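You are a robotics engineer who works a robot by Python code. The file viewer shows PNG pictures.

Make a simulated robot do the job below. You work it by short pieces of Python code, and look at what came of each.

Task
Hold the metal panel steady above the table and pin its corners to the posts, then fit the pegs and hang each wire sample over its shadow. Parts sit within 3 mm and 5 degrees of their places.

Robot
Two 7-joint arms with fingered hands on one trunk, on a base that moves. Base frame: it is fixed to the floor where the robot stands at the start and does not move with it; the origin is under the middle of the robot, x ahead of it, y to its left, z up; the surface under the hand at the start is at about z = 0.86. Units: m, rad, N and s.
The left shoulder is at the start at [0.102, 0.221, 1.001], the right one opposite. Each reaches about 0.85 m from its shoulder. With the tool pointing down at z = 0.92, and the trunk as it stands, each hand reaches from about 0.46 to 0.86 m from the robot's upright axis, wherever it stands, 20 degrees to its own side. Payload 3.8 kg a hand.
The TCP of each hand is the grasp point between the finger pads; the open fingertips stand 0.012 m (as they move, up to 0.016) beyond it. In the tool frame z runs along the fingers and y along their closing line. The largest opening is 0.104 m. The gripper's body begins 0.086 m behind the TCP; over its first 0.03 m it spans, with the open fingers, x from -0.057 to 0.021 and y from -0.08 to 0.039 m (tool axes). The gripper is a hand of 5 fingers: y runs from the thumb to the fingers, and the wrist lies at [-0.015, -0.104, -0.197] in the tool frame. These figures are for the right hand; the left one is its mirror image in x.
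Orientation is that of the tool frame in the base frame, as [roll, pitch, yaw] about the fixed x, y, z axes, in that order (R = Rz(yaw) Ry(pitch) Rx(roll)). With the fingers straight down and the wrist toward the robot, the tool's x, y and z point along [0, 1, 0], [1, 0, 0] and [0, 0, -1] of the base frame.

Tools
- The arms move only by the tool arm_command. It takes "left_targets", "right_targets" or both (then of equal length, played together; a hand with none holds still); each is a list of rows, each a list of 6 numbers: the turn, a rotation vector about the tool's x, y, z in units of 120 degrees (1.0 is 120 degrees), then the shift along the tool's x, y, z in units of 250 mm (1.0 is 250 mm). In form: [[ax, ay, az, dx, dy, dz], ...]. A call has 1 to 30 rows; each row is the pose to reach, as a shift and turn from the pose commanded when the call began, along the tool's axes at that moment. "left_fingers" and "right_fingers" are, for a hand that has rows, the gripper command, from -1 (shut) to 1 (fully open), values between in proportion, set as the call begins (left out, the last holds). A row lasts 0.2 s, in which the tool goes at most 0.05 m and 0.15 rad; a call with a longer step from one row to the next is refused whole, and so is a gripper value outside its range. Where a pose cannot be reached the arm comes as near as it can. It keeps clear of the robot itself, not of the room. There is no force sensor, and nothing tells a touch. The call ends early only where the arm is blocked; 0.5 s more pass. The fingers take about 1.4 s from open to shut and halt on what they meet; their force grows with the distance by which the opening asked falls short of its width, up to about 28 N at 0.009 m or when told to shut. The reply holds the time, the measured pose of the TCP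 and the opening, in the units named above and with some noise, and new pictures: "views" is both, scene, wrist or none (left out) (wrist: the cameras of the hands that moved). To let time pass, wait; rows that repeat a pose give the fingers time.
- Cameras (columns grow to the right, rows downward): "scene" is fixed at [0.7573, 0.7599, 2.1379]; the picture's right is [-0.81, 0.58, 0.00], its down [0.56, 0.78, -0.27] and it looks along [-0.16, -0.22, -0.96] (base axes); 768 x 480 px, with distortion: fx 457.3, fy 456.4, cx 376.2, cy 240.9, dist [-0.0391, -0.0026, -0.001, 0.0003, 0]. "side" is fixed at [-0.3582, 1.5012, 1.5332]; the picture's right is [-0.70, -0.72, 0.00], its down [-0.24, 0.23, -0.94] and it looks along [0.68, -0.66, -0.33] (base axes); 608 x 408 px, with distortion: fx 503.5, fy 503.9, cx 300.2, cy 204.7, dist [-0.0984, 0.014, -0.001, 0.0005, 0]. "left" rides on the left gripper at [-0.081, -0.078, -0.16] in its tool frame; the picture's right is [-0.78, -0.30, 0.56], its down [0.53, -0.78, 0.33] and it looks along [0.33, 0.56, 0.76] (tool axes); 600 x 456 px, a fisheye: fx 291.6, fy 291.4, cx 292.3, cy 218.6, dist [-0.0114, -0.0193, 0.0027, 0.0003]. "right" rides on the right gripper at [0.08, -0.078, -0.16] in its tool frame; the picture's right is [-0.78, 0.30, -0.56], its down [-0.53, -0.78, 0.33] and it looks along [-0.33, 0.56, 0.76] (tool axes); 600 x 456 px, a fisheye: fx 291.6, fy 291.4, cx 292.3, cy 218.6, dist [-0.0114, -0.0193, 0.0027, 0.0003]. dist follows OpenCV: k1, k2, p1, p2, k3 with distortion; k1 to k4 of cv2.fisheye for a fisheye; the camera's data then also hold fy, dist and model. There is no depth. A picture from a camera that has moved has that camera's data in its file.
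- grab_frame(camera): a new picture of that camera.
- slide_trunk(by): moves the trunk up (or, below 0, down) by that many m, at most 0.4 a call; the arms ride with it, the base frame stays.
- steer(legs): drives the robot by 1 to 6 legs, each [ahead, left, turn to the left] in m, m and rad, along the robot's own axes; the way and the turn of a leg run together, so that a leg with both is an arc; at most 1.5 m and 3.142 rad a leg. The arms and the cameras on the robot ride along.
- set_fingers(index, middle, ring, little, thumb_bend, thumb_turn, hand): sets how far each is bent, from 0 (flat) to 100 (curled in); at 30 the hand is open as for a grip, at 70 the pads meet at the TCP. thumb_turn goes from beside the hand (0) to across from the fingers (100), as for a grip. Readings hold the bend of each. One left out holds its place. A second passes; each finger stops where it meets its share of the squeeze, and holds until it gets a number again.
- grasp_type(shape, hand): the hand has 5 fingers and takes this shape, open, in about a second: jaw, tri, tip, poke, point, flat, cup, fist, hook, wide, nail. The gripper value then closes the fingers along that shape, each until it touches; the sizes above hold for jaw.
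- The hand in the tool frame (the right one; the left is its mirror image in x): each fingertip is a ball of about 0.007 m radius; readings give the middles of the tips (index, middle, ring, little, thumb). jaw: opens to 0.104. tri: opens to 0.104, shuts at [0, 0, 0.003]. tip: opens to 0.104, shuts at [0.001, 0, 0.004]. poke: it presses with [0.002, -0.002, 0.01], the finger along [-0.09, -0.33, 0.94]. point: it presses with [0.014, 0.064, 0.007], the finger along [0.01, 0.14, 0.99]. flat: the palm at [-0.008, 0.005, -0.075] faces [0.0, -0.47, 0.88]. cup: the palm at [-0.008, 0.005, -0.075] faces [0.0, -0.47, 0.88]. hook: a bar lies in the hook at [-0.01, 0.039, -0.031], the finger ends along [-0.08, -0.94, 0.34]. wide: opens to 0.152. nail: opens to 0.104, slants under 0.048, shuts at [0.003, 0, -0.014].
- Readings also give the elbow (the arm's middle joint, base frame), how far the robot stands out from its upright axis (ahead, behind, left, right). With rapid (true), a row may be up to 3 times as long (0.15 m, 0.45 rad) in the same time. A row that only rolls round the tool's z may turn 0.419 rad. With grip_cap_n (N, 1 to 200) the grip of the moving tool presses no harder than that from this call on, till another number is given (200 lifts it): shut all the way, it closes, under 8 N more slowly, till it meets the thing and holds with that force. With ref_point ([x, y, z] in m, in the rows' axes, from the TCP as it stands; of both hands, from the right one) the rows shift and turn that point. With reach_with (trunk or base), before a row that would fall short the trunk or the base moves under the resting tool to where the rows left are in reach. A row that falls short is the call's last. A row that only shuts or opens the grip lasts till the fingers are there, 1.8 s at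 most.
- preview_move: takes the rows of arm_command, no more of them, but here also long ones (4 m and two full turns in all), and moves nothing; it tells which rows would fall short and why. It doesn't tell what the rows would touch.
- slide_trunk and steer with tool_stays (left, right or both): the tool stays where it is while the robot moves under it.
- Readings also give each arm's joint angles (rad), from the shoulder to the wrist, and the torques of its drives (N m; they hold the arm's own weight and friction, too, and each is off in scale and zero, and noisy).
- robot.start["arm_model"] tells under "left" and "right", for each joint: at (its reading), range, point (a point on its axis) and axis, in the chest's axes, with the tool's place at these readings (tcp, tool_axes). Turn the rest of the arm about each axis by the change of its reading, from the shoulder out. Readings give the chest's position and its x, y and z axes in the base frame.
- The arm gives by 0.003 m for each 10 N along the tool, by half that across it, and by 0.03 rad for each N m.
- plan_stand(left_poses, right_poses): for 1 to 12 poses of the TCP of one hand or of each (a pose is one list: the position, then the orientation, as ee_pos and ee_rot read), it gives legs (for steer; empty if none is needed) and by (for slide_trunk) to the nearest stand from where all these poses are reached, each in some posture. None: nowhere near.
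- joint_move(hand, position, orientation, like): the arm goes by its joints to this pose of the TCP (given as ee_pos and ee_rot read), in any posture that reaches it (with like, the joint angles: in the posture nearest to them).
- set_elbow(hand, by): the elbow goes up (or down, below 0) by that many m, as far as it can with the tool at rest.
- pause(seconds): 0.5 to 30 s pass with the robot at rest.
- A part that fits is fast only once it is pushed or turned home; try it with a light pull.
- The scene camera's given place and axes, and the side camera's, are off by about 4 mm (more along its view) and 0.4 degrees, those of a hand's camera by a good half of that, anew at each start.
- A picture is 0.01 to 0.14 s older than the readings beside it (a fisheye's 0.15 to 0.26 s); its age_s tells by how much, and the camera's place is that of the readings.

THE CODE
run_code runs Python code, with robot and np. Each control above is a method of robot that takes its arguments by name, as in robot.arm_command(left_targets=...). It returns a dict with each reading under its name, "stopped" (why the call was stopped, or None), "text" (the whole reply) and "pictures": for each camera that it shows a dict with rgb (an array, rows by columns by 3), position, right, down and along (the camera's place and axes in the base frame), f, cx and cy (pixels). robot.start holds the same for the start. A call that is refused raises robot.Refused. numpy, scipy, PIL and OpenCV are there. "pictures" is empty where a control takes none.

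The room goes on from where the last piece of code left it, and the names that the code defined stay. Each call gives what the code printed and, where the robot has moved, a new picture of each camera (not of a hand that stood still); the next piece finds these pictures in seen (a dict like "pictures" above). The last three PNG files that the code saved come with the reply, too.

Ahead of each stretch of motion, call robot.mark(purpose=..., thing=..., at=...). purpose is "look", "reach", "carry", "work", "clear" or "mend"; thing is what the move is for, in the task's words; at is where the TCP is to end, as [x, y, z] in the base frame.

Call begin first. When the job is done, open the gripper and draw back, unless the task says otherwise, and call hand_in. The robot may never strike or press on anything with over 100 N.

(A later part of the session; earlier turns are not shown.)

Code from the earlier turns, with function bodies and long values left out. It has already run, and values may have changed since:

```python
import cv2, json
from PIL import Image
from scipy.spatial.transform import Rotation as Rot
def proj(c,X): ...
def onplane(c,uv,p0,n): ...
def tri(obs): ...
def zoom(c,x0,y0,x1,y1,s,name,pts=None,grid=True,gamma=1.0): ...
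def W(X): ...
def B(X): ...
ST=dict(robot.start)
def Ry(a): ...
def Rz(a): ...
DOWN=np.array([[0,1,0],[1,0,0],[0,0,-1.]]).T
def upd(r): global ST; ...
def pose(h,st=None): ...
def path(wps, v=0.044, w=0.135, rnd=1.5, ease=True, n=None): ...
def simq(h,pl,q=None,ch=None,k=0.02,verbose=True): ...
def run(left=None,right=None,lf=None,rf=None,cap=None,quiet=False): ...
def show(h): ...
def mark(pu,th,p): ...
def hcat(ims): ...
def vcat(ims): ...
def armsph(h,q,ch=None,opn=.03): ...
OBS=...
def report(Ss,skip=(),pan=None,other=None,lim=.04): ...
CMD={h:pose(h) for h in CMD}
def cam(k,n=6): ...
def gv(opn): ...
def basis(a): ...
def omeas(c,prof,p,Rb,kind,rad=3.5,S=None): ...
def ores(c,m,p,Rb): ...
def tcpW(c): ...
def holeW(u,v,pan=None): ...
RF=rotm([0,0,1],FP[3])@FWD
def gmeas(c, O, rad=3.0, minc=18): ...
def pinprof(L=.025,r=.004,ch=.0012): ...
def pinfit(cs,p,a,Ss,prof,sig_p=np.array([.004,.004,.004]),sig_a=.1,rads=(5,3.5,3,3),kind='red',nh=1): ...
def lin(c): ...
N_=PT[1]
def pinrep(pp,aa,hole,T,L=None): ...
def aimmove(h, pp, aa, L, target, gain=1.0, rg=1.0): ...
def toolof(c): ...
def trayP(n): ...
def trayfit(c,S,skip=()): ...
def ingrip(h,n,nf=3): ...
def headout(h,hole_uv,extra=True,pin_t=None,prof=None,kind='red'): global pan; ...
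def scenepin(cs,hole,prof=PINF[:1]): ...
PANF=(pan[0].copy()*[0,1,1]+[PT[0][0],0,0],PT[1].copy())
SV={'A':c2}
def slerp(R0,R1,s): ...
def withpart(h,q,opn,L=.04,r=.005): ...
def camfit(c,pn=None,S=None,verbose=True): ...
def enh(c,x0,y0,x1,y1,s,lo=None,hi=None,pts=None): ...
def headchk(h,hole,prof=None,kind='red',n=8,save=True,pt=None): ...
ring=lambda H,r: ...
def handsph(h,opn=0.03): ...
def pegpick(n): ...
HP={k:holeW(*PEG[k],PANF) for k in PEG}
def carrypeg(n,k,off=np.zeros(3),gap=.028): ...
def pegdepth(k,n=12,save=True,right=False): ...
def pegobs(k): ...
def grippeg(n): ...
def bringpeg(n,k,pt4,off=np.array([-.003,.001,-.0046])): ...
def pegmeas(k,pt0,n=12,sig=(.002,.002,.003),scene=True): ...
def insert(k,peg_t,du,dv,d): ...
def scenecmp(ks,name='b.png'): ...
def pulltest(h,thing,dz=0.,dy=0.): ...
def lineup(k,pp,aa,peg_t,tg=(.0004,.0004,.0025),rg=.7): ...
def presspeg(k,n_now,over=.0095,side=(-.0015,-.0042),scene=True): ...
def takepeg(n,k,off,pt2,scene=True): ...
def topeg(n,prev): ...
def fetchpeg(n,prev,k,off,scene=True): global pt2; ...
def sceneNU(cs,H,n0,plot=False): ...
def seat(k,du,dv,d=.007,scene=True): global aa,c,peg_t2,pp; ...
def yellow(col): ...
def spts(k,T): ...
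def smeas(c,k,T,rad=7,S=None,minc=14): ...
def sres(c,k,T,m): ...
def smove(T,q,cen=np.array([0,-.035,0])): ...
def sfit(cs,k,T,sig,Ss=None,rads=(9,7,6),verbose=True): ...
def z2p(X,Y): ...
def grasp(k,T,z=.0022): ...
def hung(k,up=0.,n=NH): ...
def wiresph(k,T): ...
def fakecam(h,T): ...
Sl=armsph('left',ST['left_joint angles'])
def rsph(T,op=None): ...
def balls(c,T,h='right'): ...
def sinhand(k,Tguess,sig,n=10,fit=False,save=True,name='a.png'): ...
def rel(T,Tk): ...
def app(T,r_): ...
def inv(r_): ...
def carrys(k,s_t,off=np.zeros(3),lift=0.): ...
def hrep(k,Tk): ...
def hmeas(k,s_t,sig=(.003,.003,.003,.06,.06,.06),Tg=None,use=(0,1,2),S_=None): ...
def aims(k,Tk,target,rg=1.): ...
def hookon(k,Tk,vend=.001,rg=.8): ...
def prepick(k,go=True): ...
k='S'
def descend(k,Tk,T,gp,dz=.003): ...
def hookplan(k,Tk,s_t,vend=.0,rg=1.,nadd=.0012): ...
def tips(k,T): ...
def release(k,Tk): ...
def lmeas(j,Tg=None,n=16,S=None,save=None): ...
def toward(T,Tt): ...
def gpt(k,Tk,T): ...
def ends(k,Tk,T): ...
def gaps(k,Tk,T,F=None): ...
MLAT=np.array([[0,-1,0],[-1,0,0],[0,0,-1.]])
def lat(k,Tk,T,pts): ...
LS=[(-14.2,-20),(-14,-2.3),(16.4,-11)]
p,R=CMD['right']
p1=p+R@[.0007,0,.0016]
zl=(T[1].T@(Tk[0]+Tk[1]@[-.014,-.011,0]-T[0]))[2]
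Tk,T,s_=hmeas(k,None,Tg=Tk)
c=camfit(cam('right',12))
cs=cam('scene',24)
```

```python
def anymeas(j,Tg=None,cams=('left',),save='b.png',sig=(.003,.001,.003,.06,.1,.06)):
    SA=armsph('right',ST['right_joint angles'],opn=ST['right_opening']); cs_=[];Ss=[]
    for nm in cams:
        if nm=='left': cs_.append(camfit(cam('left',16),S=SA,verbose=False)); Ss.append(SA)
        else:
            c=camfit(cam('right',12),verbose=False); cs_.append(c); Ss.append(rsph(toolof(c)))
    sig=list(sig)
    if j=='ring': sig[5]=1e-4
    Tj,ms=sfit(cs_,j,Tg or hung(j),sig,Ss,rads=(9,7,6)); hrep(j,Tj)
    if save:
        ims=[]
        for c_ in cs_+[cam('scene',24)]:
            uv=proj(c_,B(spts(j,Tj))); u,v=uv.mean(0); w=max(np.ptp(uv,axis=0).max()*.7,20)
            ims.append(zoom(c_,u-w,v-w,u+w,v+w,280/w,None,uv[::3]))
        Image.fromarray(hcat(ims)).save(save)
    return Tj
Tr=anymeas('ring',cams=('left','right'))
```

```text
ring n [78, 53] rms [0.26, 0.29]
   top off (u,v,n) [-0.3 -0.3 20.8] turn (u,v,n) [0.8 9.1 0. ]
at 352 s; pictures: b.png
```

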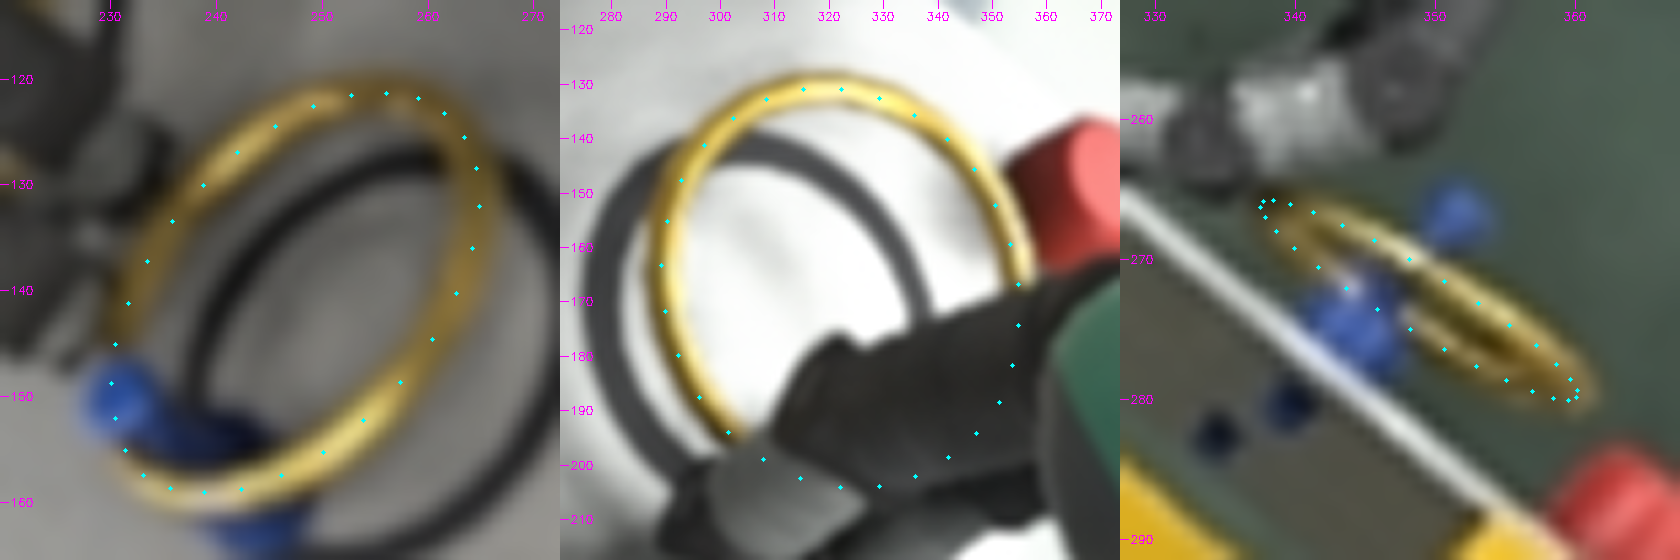

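```python
def settle(): upd(robot.pause(seconds=0.5))
run(right=[CMD['right']],rf=-1,cap=4); settle()
Tk,T,s_t=hmeas(k,None,Tg=Tk); Tk,T,s_t=hmeas(k,None,Tg=Tk); tips(k,T); lat(k,Tk,T,LS); gaps(k,Tk,T); print(ST['right_fingertips'],ST['right_opening'])
```

```text
["right joints allow a turn about the tool's z of: [2.793, -3.491]"]
right p [-0.0224  0.0363  1.195 ] dp [-0.1 -0.5  1. ] dr [0.11 0.08 0.07] open 0.0286 q [ 1.46  0.55 -1.5   1.84 -0.12 -0.89 -0.03] el [-0.36 -0.32  1.2 ]
  cam: pan 192 0.21 frame 20 0.97 [1.7 1.2 1.9 3.  1.1 2.3]
   S n [0] rms [0]
   top off (u,v,n) [ 0.5 -1.4 17.5] turn (u,v,n) [ -0.2 -19.1   1. ]
   S n [0, 0] rms [0, 0]
   top off (u,v,n) [ 0.5 -1.4 17.5] turn (u,v,n) [ -0.2 -19.1   1. ]
  cam: pan 192 0.21 frame 21 0.85 [1.8 0.9 2.  3.2 1.1 2. ]
   S n [0] rms [0]
   top off (u,v,n) [ 0.5 -1.4 17.5] turn (u,v,n) [ -0.2 -19.1   1. ]
   S n [0, 0] rms [0, 0]
   top off (u,v,n) [ 0.5 -1.4 17.5] turn (u,v,n) [ -0.2 -19.1   1. ]
  tip 0 [ -2.3 -20.9  14.7] gap to collar 6.3
  tip 1 [-17.3  -3.3  10.5] gap to collar 2.6
  tip 4 [ 23.4 -12.5  21.2] gap to collar 13.7
   wire pts in tool [[8.7, 14.4, 2.1], [-9.0, 14.5, 2.1], [-0.9, -15.9, -0.6]]
   tip-wire gaps [-0.7, -4.6, -2.0]
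[[0.0079, 0.004, 0.0029], [-0.0097, 0.0196, 0.0034], [-0.0251, -0.0069, -0.056], [-0.0354, -0.0082, -0.0614], [-0.0005, -0.0225, 0.0028]] 0.0221
at 354 s; pictures: scene, right, side, a.png
```

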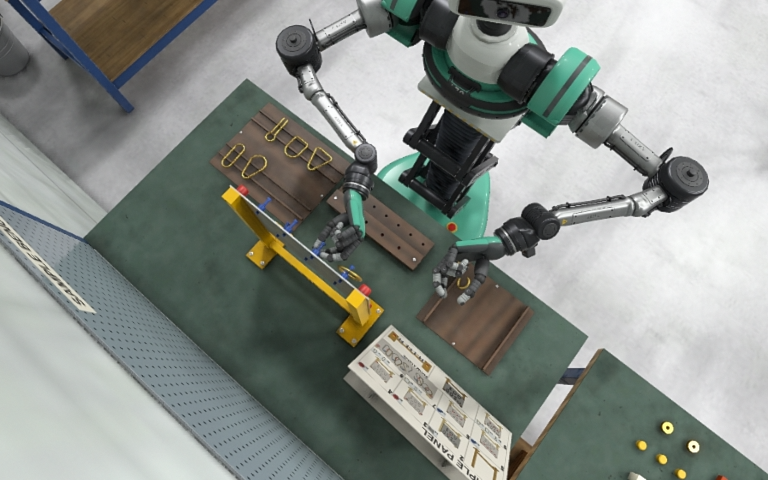

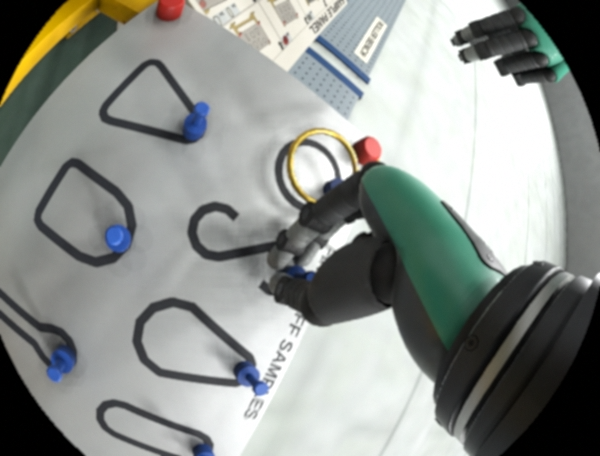

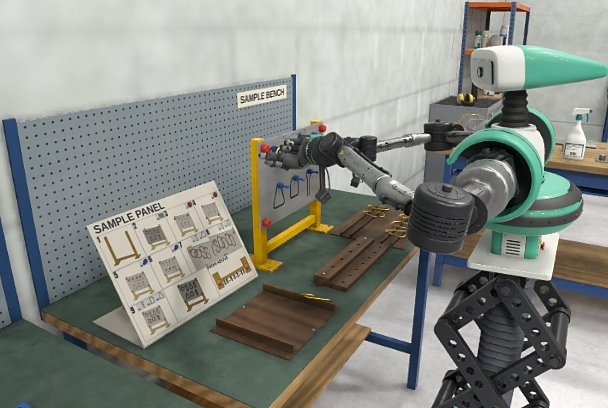

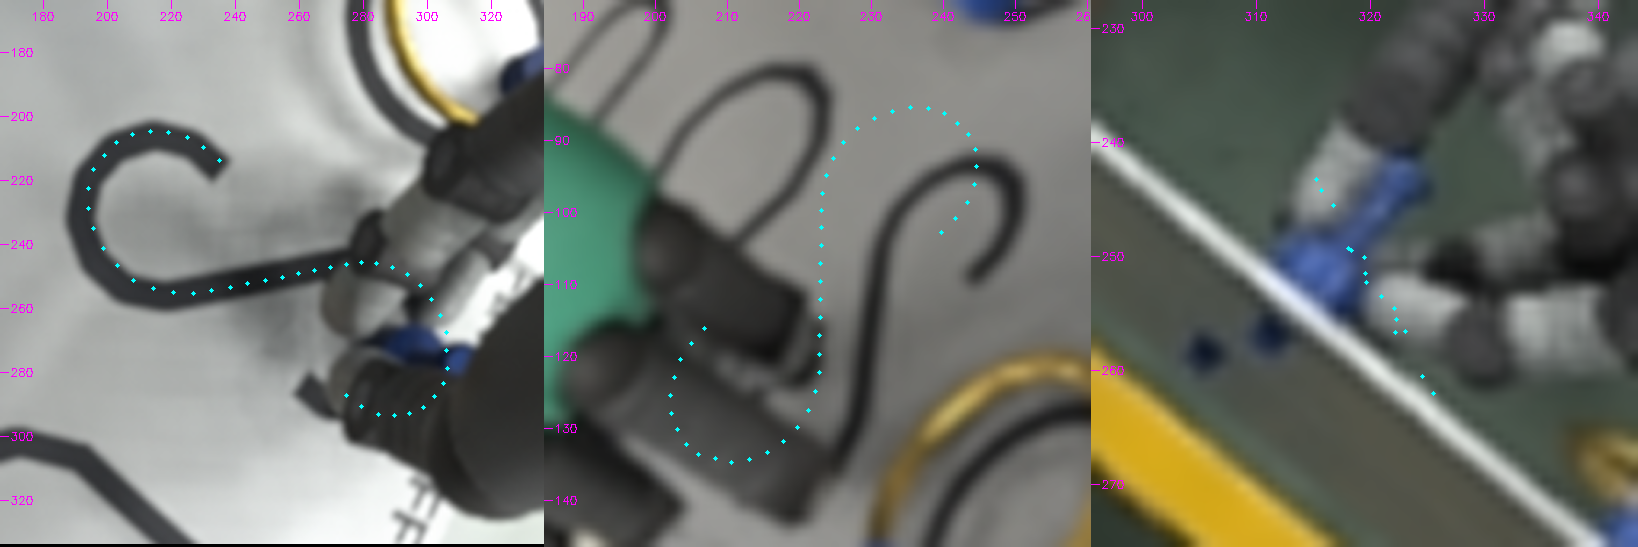

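```python
upd(robot.pause(seconds=1.0))
cs=cam('scene',24); cd=cam('side',24); cl=cam('left',12)
Image.fromarray(hcat([zoom(cs,420,250,510,340,8.5,None,None),zoom(cd,270,265,360,355,8.5,None,None)])).save('a.png')
Image.fromarray(cl['rgb'].astype(np.uint8)).resize((1200,912),Image.LANCZOS).save('b.png')
print(OBS.keys())
for n_ in OBS:
    if not n_.startswith('peg') and not n_.startswith('pin'): print(n_,np.round(OBS[n_],3).tolist())
```

```text
dict_keys(['table', 'postL', 'postR', 'bar', 'trayR', 'trayB', 'holder', 'board', 'footL', 'footR', 'sheet0', 'sheet1', 'sheet2', 'sheet3', 'sheet4', 'sheet5', 'pinTL', 'pinTR', 'pinBL', 'pinBR', 'peg_oval', 'peg_ovalk', 'peg_pear', 'peg_peark', 'peg_S', 'peg_Sk', 'peg_ring', 'peg_ringk', 'peg_cot', 'peg_cotk', 'peg_D', 'peg_Dk', 'peg_tri', 'peg_trik'])
table [[-0.343, -0.61, 0.78], [0.35, 0.684, 0.862]]
postL [[0.0, 0.153, 0.86], [0.03, 0.184, 1.246]]
postR [[0.0, -0.187, 0.86], [0.03, -0.156, 1.246]]
bar [[0.003, -0.17, 0.88], [0.028, 0.17, 0.925]]
trayR [[-0.228, -0.125, 0.86], [-0.178, 0.193, 0.89]]
trayB [[-0.284, -0.125, 0.86], [-0.229, 0.193, 0.875]]
holder [[-0.305, 0.275, 0.86], [-0.085, 0.53, 0.888]]
board [[-0.32, -0.495, 0.86], [-0.06, -0.145, 0.88]]
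footL [[-0.043, 0.137, 0.86], [0.085, 0.202, 0.875]]
footR [[-0.043, -0.202, 0.86], [0.085, -0.137, 0.875]]
sheet0 [[-0.026, 0.23, 0.86], [0.2, 0.67, 0.91]]
sheet1 [[-0.001, 0.23, 0.86], [0.2, 0.67, 0.954]]
sheet2 [[0.024, 0.23, 0.86], [0.2, 0.67, 0.998]]
sheet3 [[0.049, 0.23, 0.86], [0.2, 0.67, 1.042]]
sheet4 [[0.074, 0.23, 0.86], [0.2, 0.67, 1.086]]
sheet5 [[0.099, 0.23, 0.86], [0.2, 0.67, 1.13]]
at 355 s; pictures: scene, right, side, a.png, b.png
```

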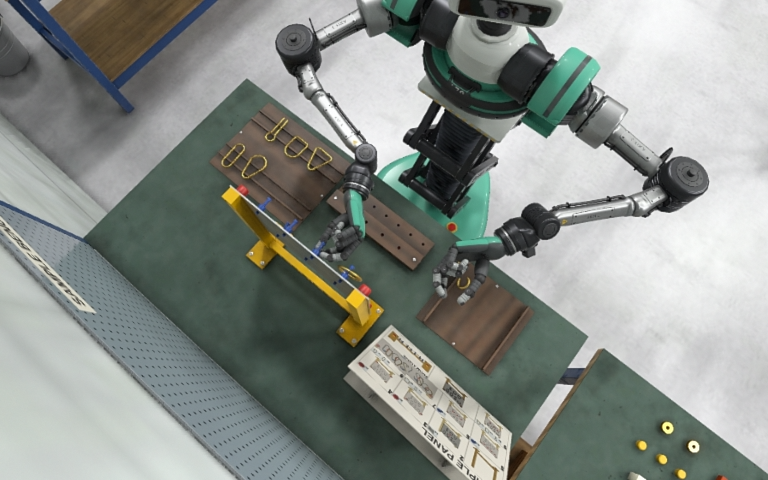

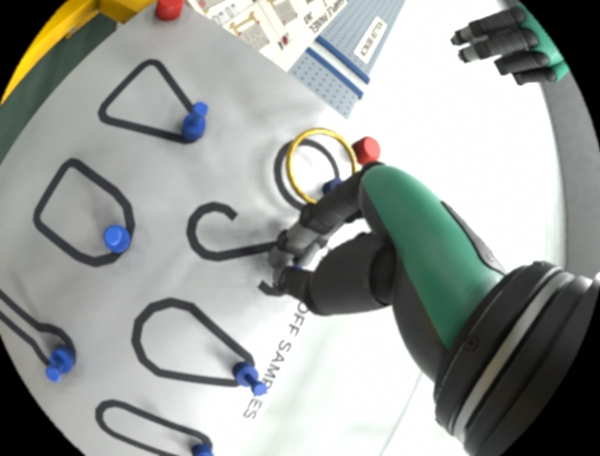

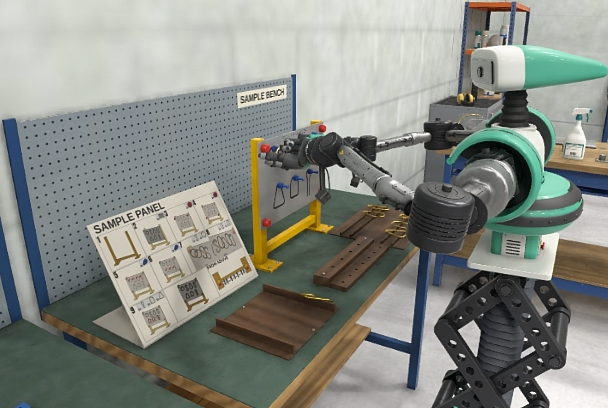

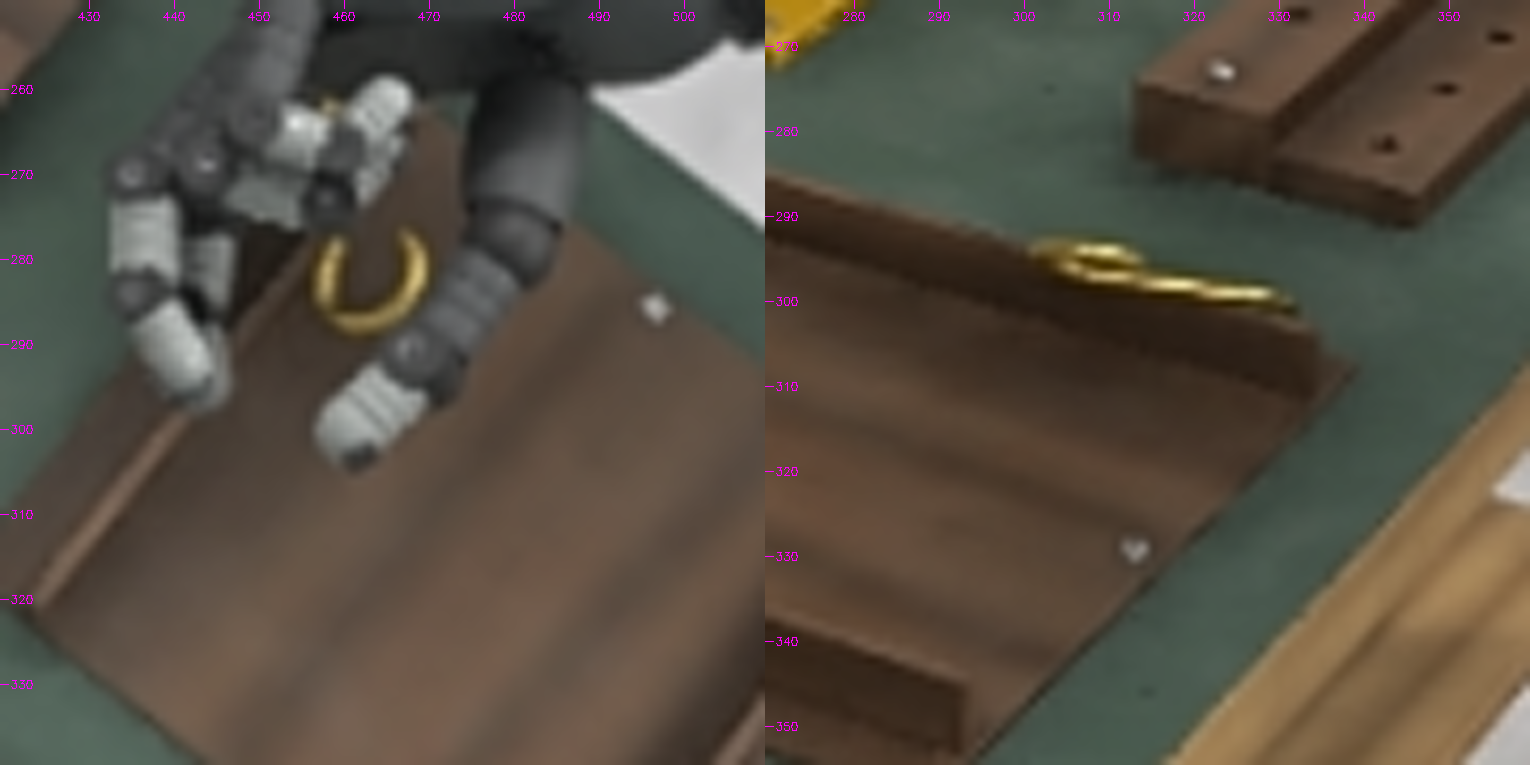

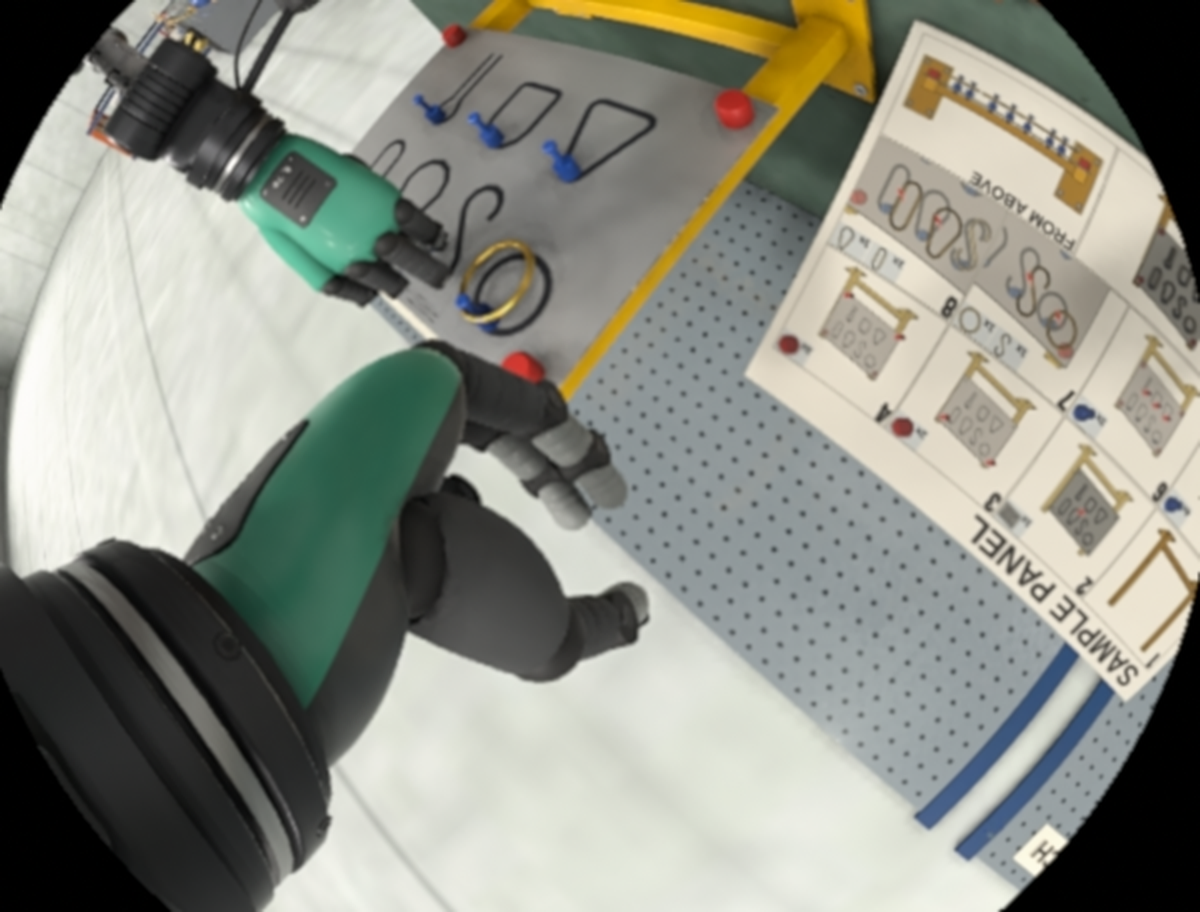

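```python
cs=cam('scene',40); cd=cam('side',40)
def ymap(c):
    img=c['rgbf'].astype(np.float32); return (yellow(img)/(img.sum(-1)/3+40)*140).astype(np.float32)
Ys,Yd=ymap(cs),ymap(cd)
def samp(Y,uv): return cv2.remap(Y,uv[None,:,0].astype(np.float32),uv[None,:,1].astype(np.float32),cv2.INTER_LINEAR)[0]
CEN=np.array([0,-.037,0])
def poseS(q,flip):
    R=Rot.from_rotvec([q[4],q[5],0]).as_matrix()@Rz(np.degrees(q[3]))@(Ry(180) if flip else np.eye(3)); return np.array(q[:3])-R@CEN,R
def score(q,flip):
    P=B(spts('S',poseS(q,flip))); return np.clip(samp(Ys,proj(cs,P)),0,70).mean()+np.clip(samp(Yd,proj(cd,P)),0,70).mean()
from scipy.optimize import minimize
res={}
rng=np.random.default_rng(0)
for flip in (0,1):
    cand=[]
    for x in np.arange(-.29,-.22,.006):
        for y in np.arange(.27,.32,.006):
            for a in np.arange(0,180,10):
                q=[x,y,.888,np.radians(a),0,0]; cand.append((score(q,flip),q))
    cand.sort(key=lambda a:-a[0]); out=[]
    for s_,q in cand[:8]:
        sc=np.array([.003,.003,.003,.08,.06,.06])
        r=minimize(lambda d:-score(q+d*sc,flip),np.zeros(6),method='Nelder-Mead',options=dict(initial_simplex=np.r_[np.zeros((1,6)),np.eye(6)],maxfev=900)); out.append((-r.fun,q+r.x*sc))
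    out.sort(key=lambda a:-a[0]); res[flip]=out[0]; print(flip,[(round(a,1)) for a,b in out],np.round(out[0][1][:3],4),np.round(np.degrees(out[0][1][3:]),1))
rows_=[]
for flip in (0,1):
    P=B(spts('S',poseS(res[flip][1],flip)))
    rows_.append(hcat([zoom(cs,437,250,487,300,11,None,proj(cs,P)[::2]),zoom(cd,292,272,342,322,11,None,proj(cd,P)[::2])]))
Image.fromarray(vcat(rows_)).save('a.png')
```

```text
0 [np.float64(83.4), np.float64(80.6), np.float64(78.4), np.float64(77.5), np.float64(77.4), np.float64(76.5), np.float64(73.9), np.float64(59.5)] [-0.2557  0.324   0.9013] [86.2 31.5  2.6]
1 [np.float64(85.3), np.float64(84.2), np.float64(82.9), np.float64(82.6), np.float64(78.7), np.float64(76.6), np.float64(76.5), np.float64(74.3)] [-0.2236  0.3065  0.8897] [37.3 32.7  3.4]
at 355 s; pictures: a.png
```

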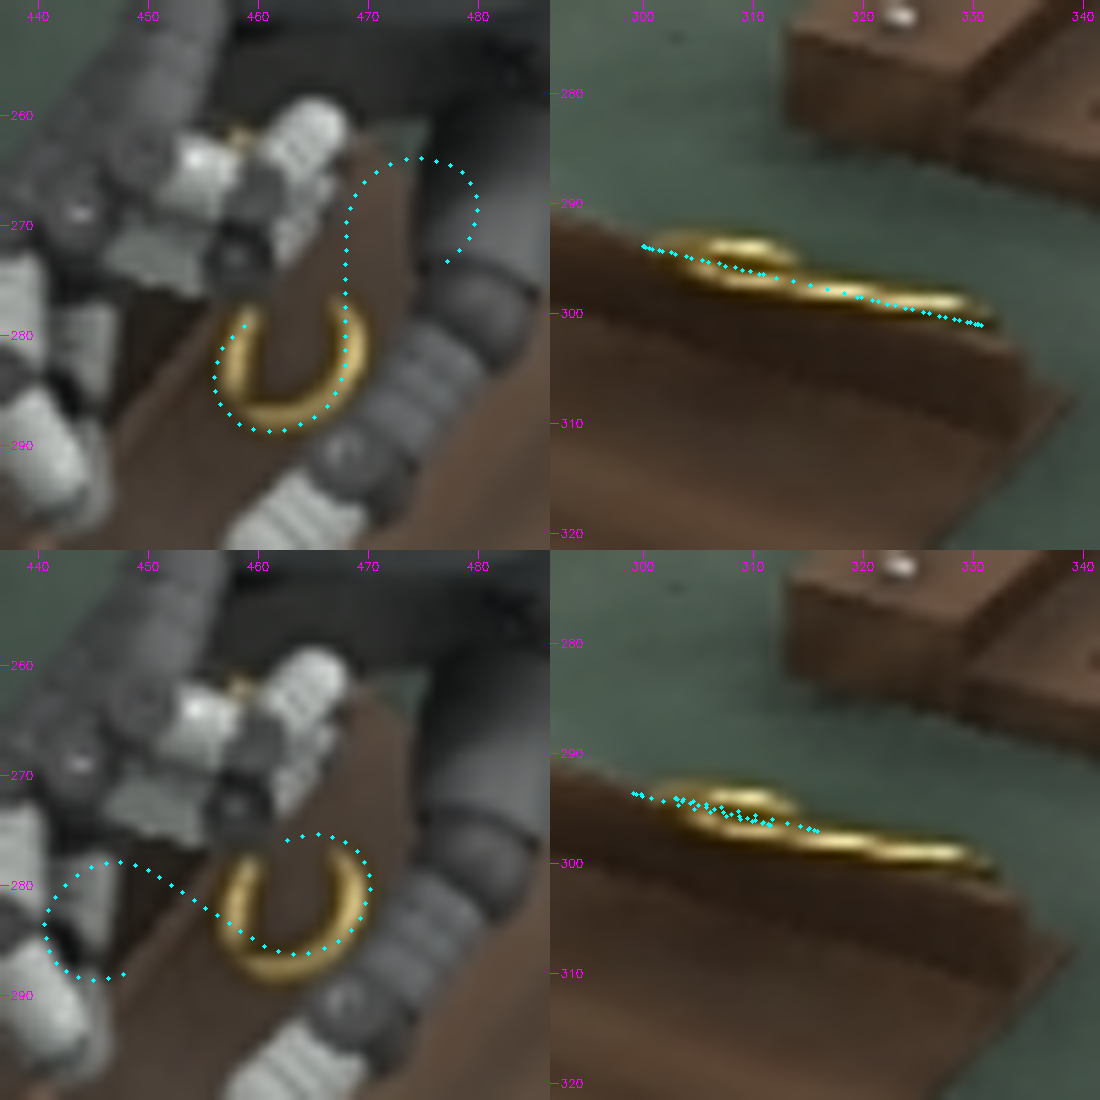

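```python
p,R=CMD['right']
Rq=N_@MLAT
cr=HP['ring']+N_@[-.0003,-.0224,0]
off=p-T[0]   # command minus true pose, last seen
pre=cr+N_[:,2]*.048+off
b=p-R[:,2]*.036
pl=[(p,R)]*2+path([(p,R),(b,R,.016),(pre+N_[:,2]*.010,Rq,.035),(pre,Rq,.012)],rnd=1)
o=simq('right',pl,verbose=False); print(len(pl),o[:,12].min(),o[:,7].max(),np.round(off*1e3,1))
report([armsph('right',q[:7],opn=.038) for q in o[4:]],pan=PANF,other=np.vstack([Sl,wiresph('ring',Tr)]),lim=.03)
mark('mend','wire sample (ring)',cr+N_[:,2]*.034)
run(right=pl,rf=gv(.038)); settle()
k='ring'; Tk,T,s_=hmeas(k,None,Tg=Tr); print(ST['right_fingertips'])
LR=[(-25.7,-31.1),(-25.7,-13.1),(27.2,-22.1)]; lat(k,Tk,T,LR)
```

```text
9 0.5735710375150458 4.723026050588742e-09 [-3.2  0.1 -2.7]
clear: {'arm': (13, 4), 'peg_ringk': (15, 1), 'peg_Sk': (21, 0)}
["right joints allow a turn about the tool's z of: [2.269, -3.491]"]
right p [-0.0506  0.116   1.1852] dp [ 1.  -0.1  0.6] dr [-0.02 -0.04  0.03] open 0.0378 q [ 1.46  0.48 -1.53  1.82 -0.14 -0.7  -0.  ] el [-0.35 -0.3   1.21]
Traceback (most recent call last):
  File "code218", line 12, in <module>
    k='ring'; Tk,T,s_=hmeas(k,None,Tg=Tr); print(ST['right_fingertips'])
                      ~~~~~^^^^^^^^^^^^^^
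  File "code181", line 15, in hmeas
    c=camfit(cam('right',12)); T=toolof(c); S=rsph(T); SA=np.r_[S,armsph('right',ST['right_joint angles'],opn=ST['right_opening'])[-14:]]
  File "code91", line 5, in camfit
    c2=adj(c,d); pm=pmeas(c2,pn,prad); fm=fmeas(c2,pn,rad=rad,step=.008)
                    ~~~~~^^^^^^^^^^^^
  File "code24", line 63, in pmeas
    prof=samp(c,g,pan,PP[:,None]+ts[None,:,None]*PN[:,None]); rr=ridge(prof,ts)
TypeError: samp() takes 2 positional arguments but 4 were given
at 359 s; pictures: scene, right, side
```

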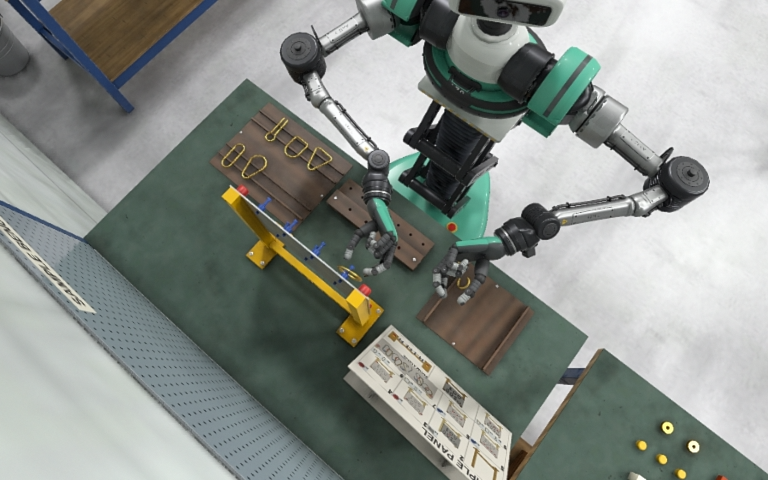

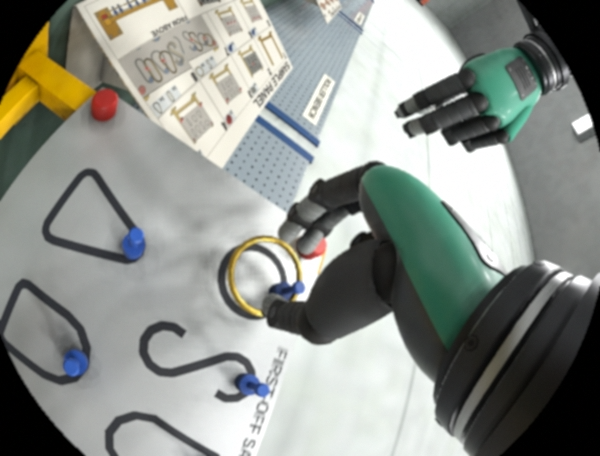

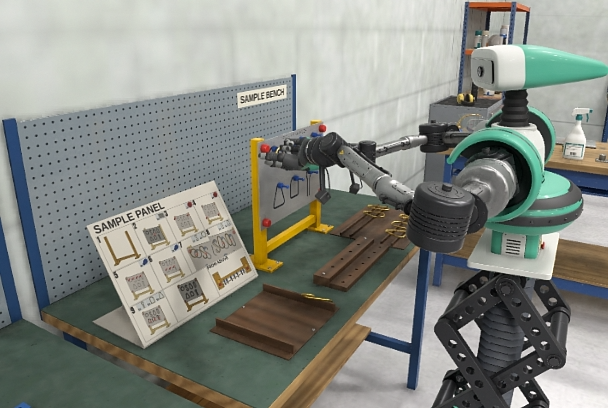

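```python
import linecache,ast,types
ysamp=samp
src=''.join(linecache.getlines('code24')); t=ast.parse(src)
for nd in t.body:
    if isinstance(nd,ast.FunctionDef) and nd.name=='samp': print(ast.get_source_segment(src,nd)); exec(ast.get_source_segment(src,nd),globals())
# any other helper names redefined since?
defs={}
for i in range(1,220):
    s_=''.join(linecache.getlines('code%d'%i))
    if not s_: continue
    try: t=ast.parse(s_)
    except Exception: continue
    for nd in t.body:
        if isinstance(nd,ast.FunctionDef): defs.setdefault(nd.name,[]).append(i)
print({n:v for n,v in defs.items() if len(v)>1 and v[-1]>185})
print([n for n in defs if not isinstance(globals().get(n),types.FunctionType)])
k='ring'; Tk,T,s_=hmeas(k,None,Tg=Tr); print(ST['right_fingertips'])
LR=[(-25.7,-31.1),(-25.7,-13.1),(27.2,-22.1)]; lat(k,Tk,T,LR)
```

```text
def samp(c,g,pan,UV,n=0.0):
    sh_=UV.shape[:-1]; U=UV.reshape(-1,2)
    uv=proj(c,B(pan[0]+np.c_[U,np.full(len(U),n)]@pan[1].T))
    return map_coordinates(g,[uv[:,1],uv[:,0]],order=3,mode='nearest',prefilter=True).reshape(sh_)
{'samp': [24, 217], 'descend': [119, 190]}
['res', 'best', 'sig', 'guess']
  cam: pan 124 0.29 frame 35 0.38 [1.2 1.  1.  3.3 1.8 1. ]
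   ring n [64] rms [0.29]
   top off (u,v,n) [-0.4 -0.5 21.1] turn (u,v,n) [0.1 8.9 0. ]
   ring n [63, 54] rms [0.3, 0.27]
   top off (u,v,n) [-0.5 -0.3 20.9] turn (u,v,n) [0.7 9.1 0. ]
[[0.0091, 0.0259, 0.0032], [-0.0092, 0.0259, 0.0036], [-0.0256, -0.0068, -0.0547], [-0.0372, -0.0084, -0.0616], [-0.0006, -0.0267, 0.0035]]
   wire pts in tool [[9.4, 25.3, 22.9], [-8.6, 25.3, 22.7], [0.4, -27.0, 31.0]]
at 359 s; pictures: a.png
```

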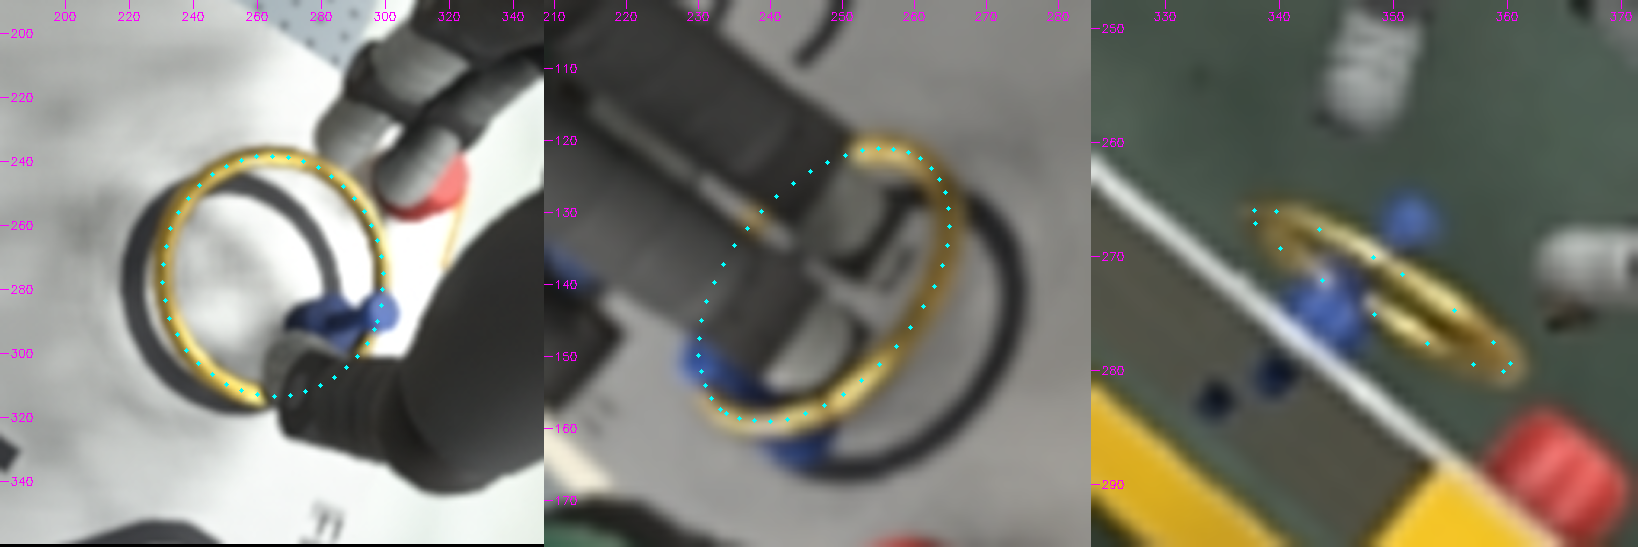

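```python
p,R=CMD['right']; p1=p+R@[0,0,.0148]
mark('mend','wire sample (ring)',p1)
run(right=path([(p,R),(p+R@[0,0,.008],R,.005),(p1,R,.002)],rnd=1)); settle()
Tk,T,s_=hmeas(k,None,Tg=hung(k)); lat(k,Tk,T,LR); gaps(k,Tk,T)
```

```text
["right joints allow a turn about the tool's z of: [2.269, -3.491]"]
right p [-0.0368  0.116   1.186 ] dp [ 0.1 -0.1  1.4] dr [-0.03 -0.16  0.03] open 0.0378 q [ 1.46  0.45 -1.52  1.76 -0.14 -0.66 -0.  ] el [-0.35 -0.29  1.2 ]
  cam: pan 119 0.55 frame 29 0.42 [0.6 1.8 1.7 1.7 2.6 0.1]
   ring n [50] rms [0.32]
   top off (u,v,n) [-1.2 -0.1 19.9] turn (u,v,n) [ 2.3  0.1 -0. ]
   ring n [49, 39] rms [0.35, 0.38]
   top off (u,v,n) [-0.7 -0.3 20.9] turn (u,v,n) [ 2.6 -0.5 -0. ]
   wire pts in tool [[9.7, 24.2, 13.9], [-8.3, 24.2, 13.1], [0.7, -28.7, 12.9]]
   tip-wire gaps [1.3, 0.1, 0.2]
at 361 s; pictures: scene, right, side, a.png
```

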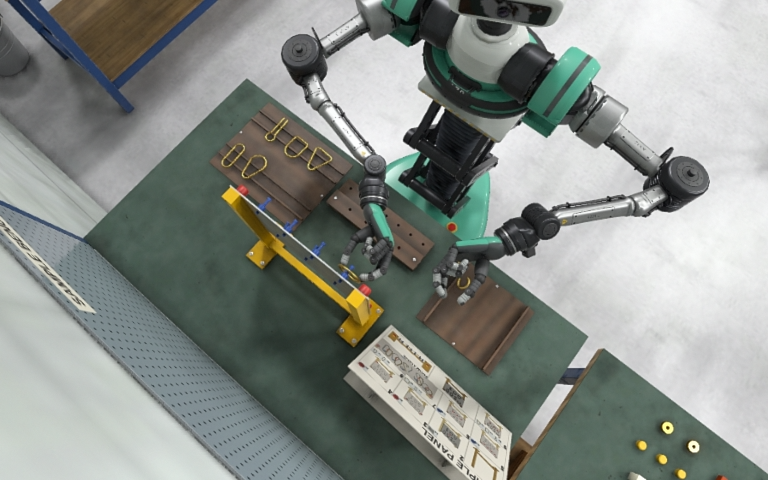

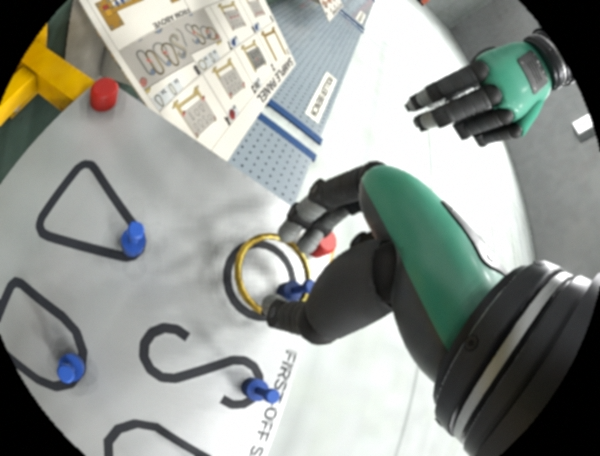

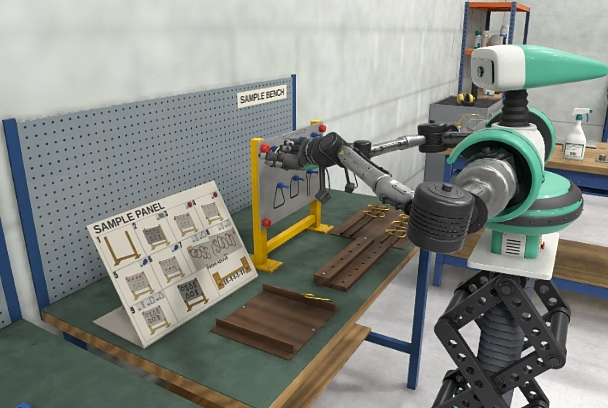

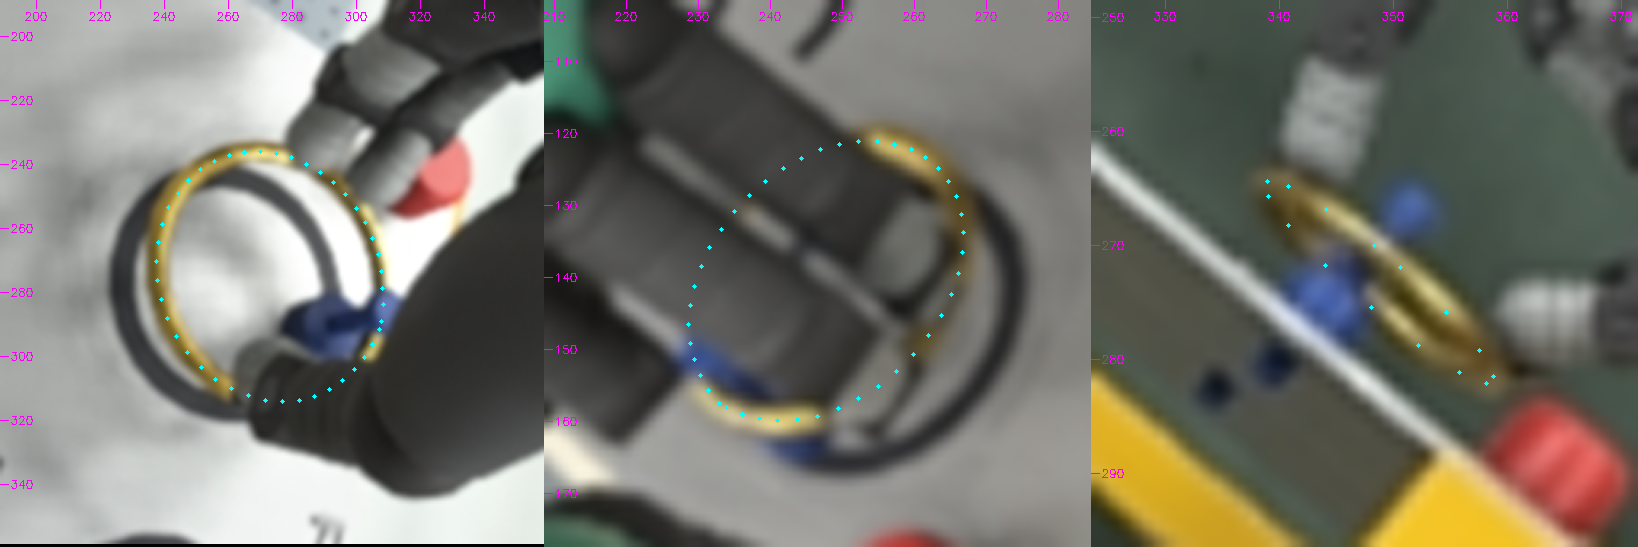

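```python
cs=cam('scene',24); cd=cam('side',24)
print('left q',np.round(ST['left_joint angles'],2),'pose',pose('left'), 'elbow',W(ST['left_elbow']))
print(DOWN, RF)
print(np.round(Sl[-16:],3))
```

```text
left q [ 1.32  1.56 -1.12  2.25  0.94 -0.45 -1.14] pose (array([-0.11028046,  0.30920723,  1.2366    ]), array([[ 0.08383468,  0.20628842,  0.97489324],
       [-0.36208122, -0.90516045,  0.22266959],
       [ 0.92836897, -0.37165796, -0.00119067]])) elbow [-0.5932416   0.53711322  1.2489    ]
[[ 0.  1.  0.]
 [ 1.  0.  0.]
 [ 0.  0. -1.]] [[ 2.80507028e-03  1.11021866e-16  9.99996066e-01]
 [ 9.99996066e-01 -3.11425361e-19 -2.80507028e-03]
 [ 0.00000000e+00  1.00000000e+00 -1.11022302e-16]]
[[-0.135  0.332  1.25   0.011]
 [-0.169  0.33   1.252  0.013]
 [-0.195  0.32   1.251  0.02 ]
 [-0.249  0.324  1.273  0.042]
 [-0.279  0.337  1.281  0.042]
 [-0.323  0.354  1.292  0.055]
 [-0.301  0.379  1.192  0.025]
 [-0.292  0.365  1.223  0.012]
 [-0.363  0.382  1.285  0.04 ]
 [-0.404  0.409  1.279  0.04 ]
 [-0.445  0.437  1.273  0.04 ]
 [-0.485  0.464  1.266  0.04 ]
 [-0.526  0.492  1.26   0.04 ]
 [-0.593  0.538  1.249  0.068]
 [-0.602  0.45   1.248  0.05 ]
 [-0.611  0.363  1.247  0.05 ]]
at 361 s; pictures: none, as the robot has not moved
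```

```python
X,e=tri([(cs,(462.5,282.5)),(cd,(308,294.5))]); X=W(X); print(np.round(X,4),e)
X2,e=tri([(cs,(458.5,262)),(cd,(331,300))]); X2=W(X2); print(np.round(X2,4),e)
for uv in [(462,288),(458.5,262),(446,289),(424,320)]:
    print(uv,np.round(W(onplane(cs,uv,[0,0,.888],[0,0,1])[0]),4))
cenS=np.array([-.245,.305,.888]); yawS=45
p,R=CMD['right']
for yaw in (35,55):
    Rg=Rz(yaw)@DOWN; pre=cenS+[0,0,.075]; b=p+N_[:,2]*.05
    pl=path([(p,R),(p+N_[:,2]*.005,R,.0025),(b,R,.025),(np.array([-.19,.20,1.06]),slerp(R,Rg,.6)),(pre,Rg),(cenS,Rg,.02)],rnd=1.2)
    o=simq('right',pl); print(len(pl))
    report([armsph('right',q[:7],opn=.1) for q in o[6:]],pan=PANF,other=Sl,lim=.08)
print(W(ST['chest_position']) if 'chest_position' in ST else [k_ for k_ in ST if 'chest' in k_])
```

```text
[-0.2327  0.322   0.902 ] [[0.0, -0.4], [-0.4, 0.1]]
[-0.2781  0.2799  0.8785] [[-0.0, 0.0], [0.0, -0.0]]
(462, 288) [-0.2222  0.3311  0.888 ]
(458.5, 262) [-0.2754  0.2799  0.888 ]
(446, 289) [-0.1922  0.2986  0.888 ]
(424, 320) [-0.0869  0.3034  0.888 ]
[ 1.45  0.46 -1.51  1.77 -0.14 -0.67 -0.02] err 0.000 0.00 elbow [-0.35 -0.3   1.2 ] m 0.75
[ 1.4   0.48 -1.49  1.95 -0.12 -0.84 -0.05] err 0.000 0.00 elbow [-0.35 -0.3   1.19] m 0.57
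[ 1.29  0.29 -1.41  1.93  0.02 -1.16  0.07] err 0.000 0.00 elbow [-0.35 -0.25  1.16] m 0.58
[ 1.18  0.11 -1.33  1.85  0.11 -1.37  0.24] err 0.000 0.00 elbow [-0.35 -0.2   1.13] m 0.51
[ 1.07 -0.06 -1.27  1.69  0.19 -1.47  0.43] err 0.000 0.00 elbow [-0.37 -0.15  1.1 ] m 0.34
[ 0.98 -0.25 -1.22  1.43  0.27 -1.44  0.64] err 0.000 0.00 elbow [-0.4  -0.1   1.09] m 0.15
[ 0.91 -0.31 -1.24  1.26  0.3  -1.32  0.75] err 0.000 0.00 elbow [-0.41 -0.08  1.08] m 0.09
[ 0.88 -0.3  -1.3   1.19  0.28 -1.21  0.78] err 0.000 0.00 elbow [-0.42 -0.08  1.07] m 0.10
23
clear: {'holder': (-11, 16), 'table': (15, 16), 'arm': (57, 11), 'trayB': (73, 16)}
[ 1.45  0.45 -1.52  1.76 -0.14 -0.66 -0.01] err 0.000 0.00 elbow [-0.35 -0.3   1.2 ] m 0.75
[ 1.42  0.49 -1.5   1.89 -0.14 -0.75 -0.05] err 0.000 0.00 elbow [-0.35 -0.31  1.19] m 0.62
[ 1.37  0.37 -1.45  1.95  0.07 -1.02 -0.01] err 0.000 0.00 elbow [-0.35 -0.27  1.18] m 0.56
[ 1.28  0.21 -1.37  1.89  0.27 -1.22  0.11] err 0.000 0.00 elbow [-0.34 -0.23  1.15] m 0.61
[ 1.19  0.05 -1.31  1.74  0.43 -1.31  0.25] err 0.000 0.00 elbow [-0.35 -0.18  1.13] m 0.46
[ 1.1  -0.14 -1.27  1.46  0.57 -1.26  0.38] err 0.000 0.00 elbow [-0.37 -0.13  1.11] m 0.26
[ 1.02 -0.22 -1.29  1.26  0.63 -1.14  0.42] err 0.000 0.00 elbow [-0.39 -0.1   1.1 ] m 0.18
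[ 0.97 -0.23 -1.34  1.19  0.6  -1.04  0.41] err 0.000 0.00 elbow [-0.4  -0.1   1.08] m 0.18
22
clear: {'holder': (-11, 15), 'table': (15, 15), 'arm': (58, 3), 'trayB': (59, 15), 'trayR': (75, 15)}
['chest position', 'chest axes']
at 361 s; pictures: none, as the robot has not moved
```

```python
p,R=CMD['right']; Rg=Rz(48)@DOWN; pre=np.array([-.24,.29,.975]); b=p+N_[:,2]*.03
pl1=path([(p,R),(p+N_[:,2]*.004,R,.002),(b,R,.02)],rnd=1)
pl2=path([(b,R),(b+N_[:,2]*.03,R),(np.array([-.19,.20,1.07]),slerp(R,Rg,.6)),(pre,Rg)],rnd=1.2)
o=simq('right',pl1+pl2,verbose=False); print(o[:,12].min())
report([armsph('right',q[:7],opn=.1) for q in o[len(pl1):]],pan=PANF,other=np.r_[Sl,wiresph('ring',hung('ring'))],lim=.08)
mark('mend','wire sample (S hook)',[-.25,.30,.89])
run(right=pl1,quiet=True); run(right=pl2,rf=gv(.10)); settle()
c=cam('right',16); SV['Sdrop1']=c
uv=proj(c,B([[-.25,.303,.888]]))[0]; print(uv)
zoom(c,uv[0]-85,uv[1]-85,uv[0]+85,uv[1]+85,6,'a.png')
Tr=anymeas('ring')
```

```text
0.18883195764815136
clear: {'peg_Sk': (45, 0), 'arm': (55, 6), 'pinTL': (57, 0), 'peg_ringk': (63, 0), 'peg_S': (63, 0), 'panel': (71, 0), 'postL': (71, 0), 'holder': (76, 14), 'peg_ring': (76, 0)}
["right joints allow a turn about the tool's z of: [2.443, -3.665]"]
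["right joints allow a turn about the tool's z of: [0.698, -1.222]"]
right p [-0.2403  0.2909  0.9756] dp [-0.3  0.9  0.6] dr [-0.04  0.35 -0.22] open 0.0952 q [ 1.31 -0.15 -1.48  1.37  0.82 -1.14  0.74] el [-0.35 -0.12  1.16]
[220.75172733 277.48126147]
   ring n [80] rms [0.26]
   top off (u,v,n) [ 0.2 -0.3 20.1] turn (u,v,n) [ 0.6  0.4 -0. ]
at 367 s; pictures: scene, right, side, a.png, b.png
```

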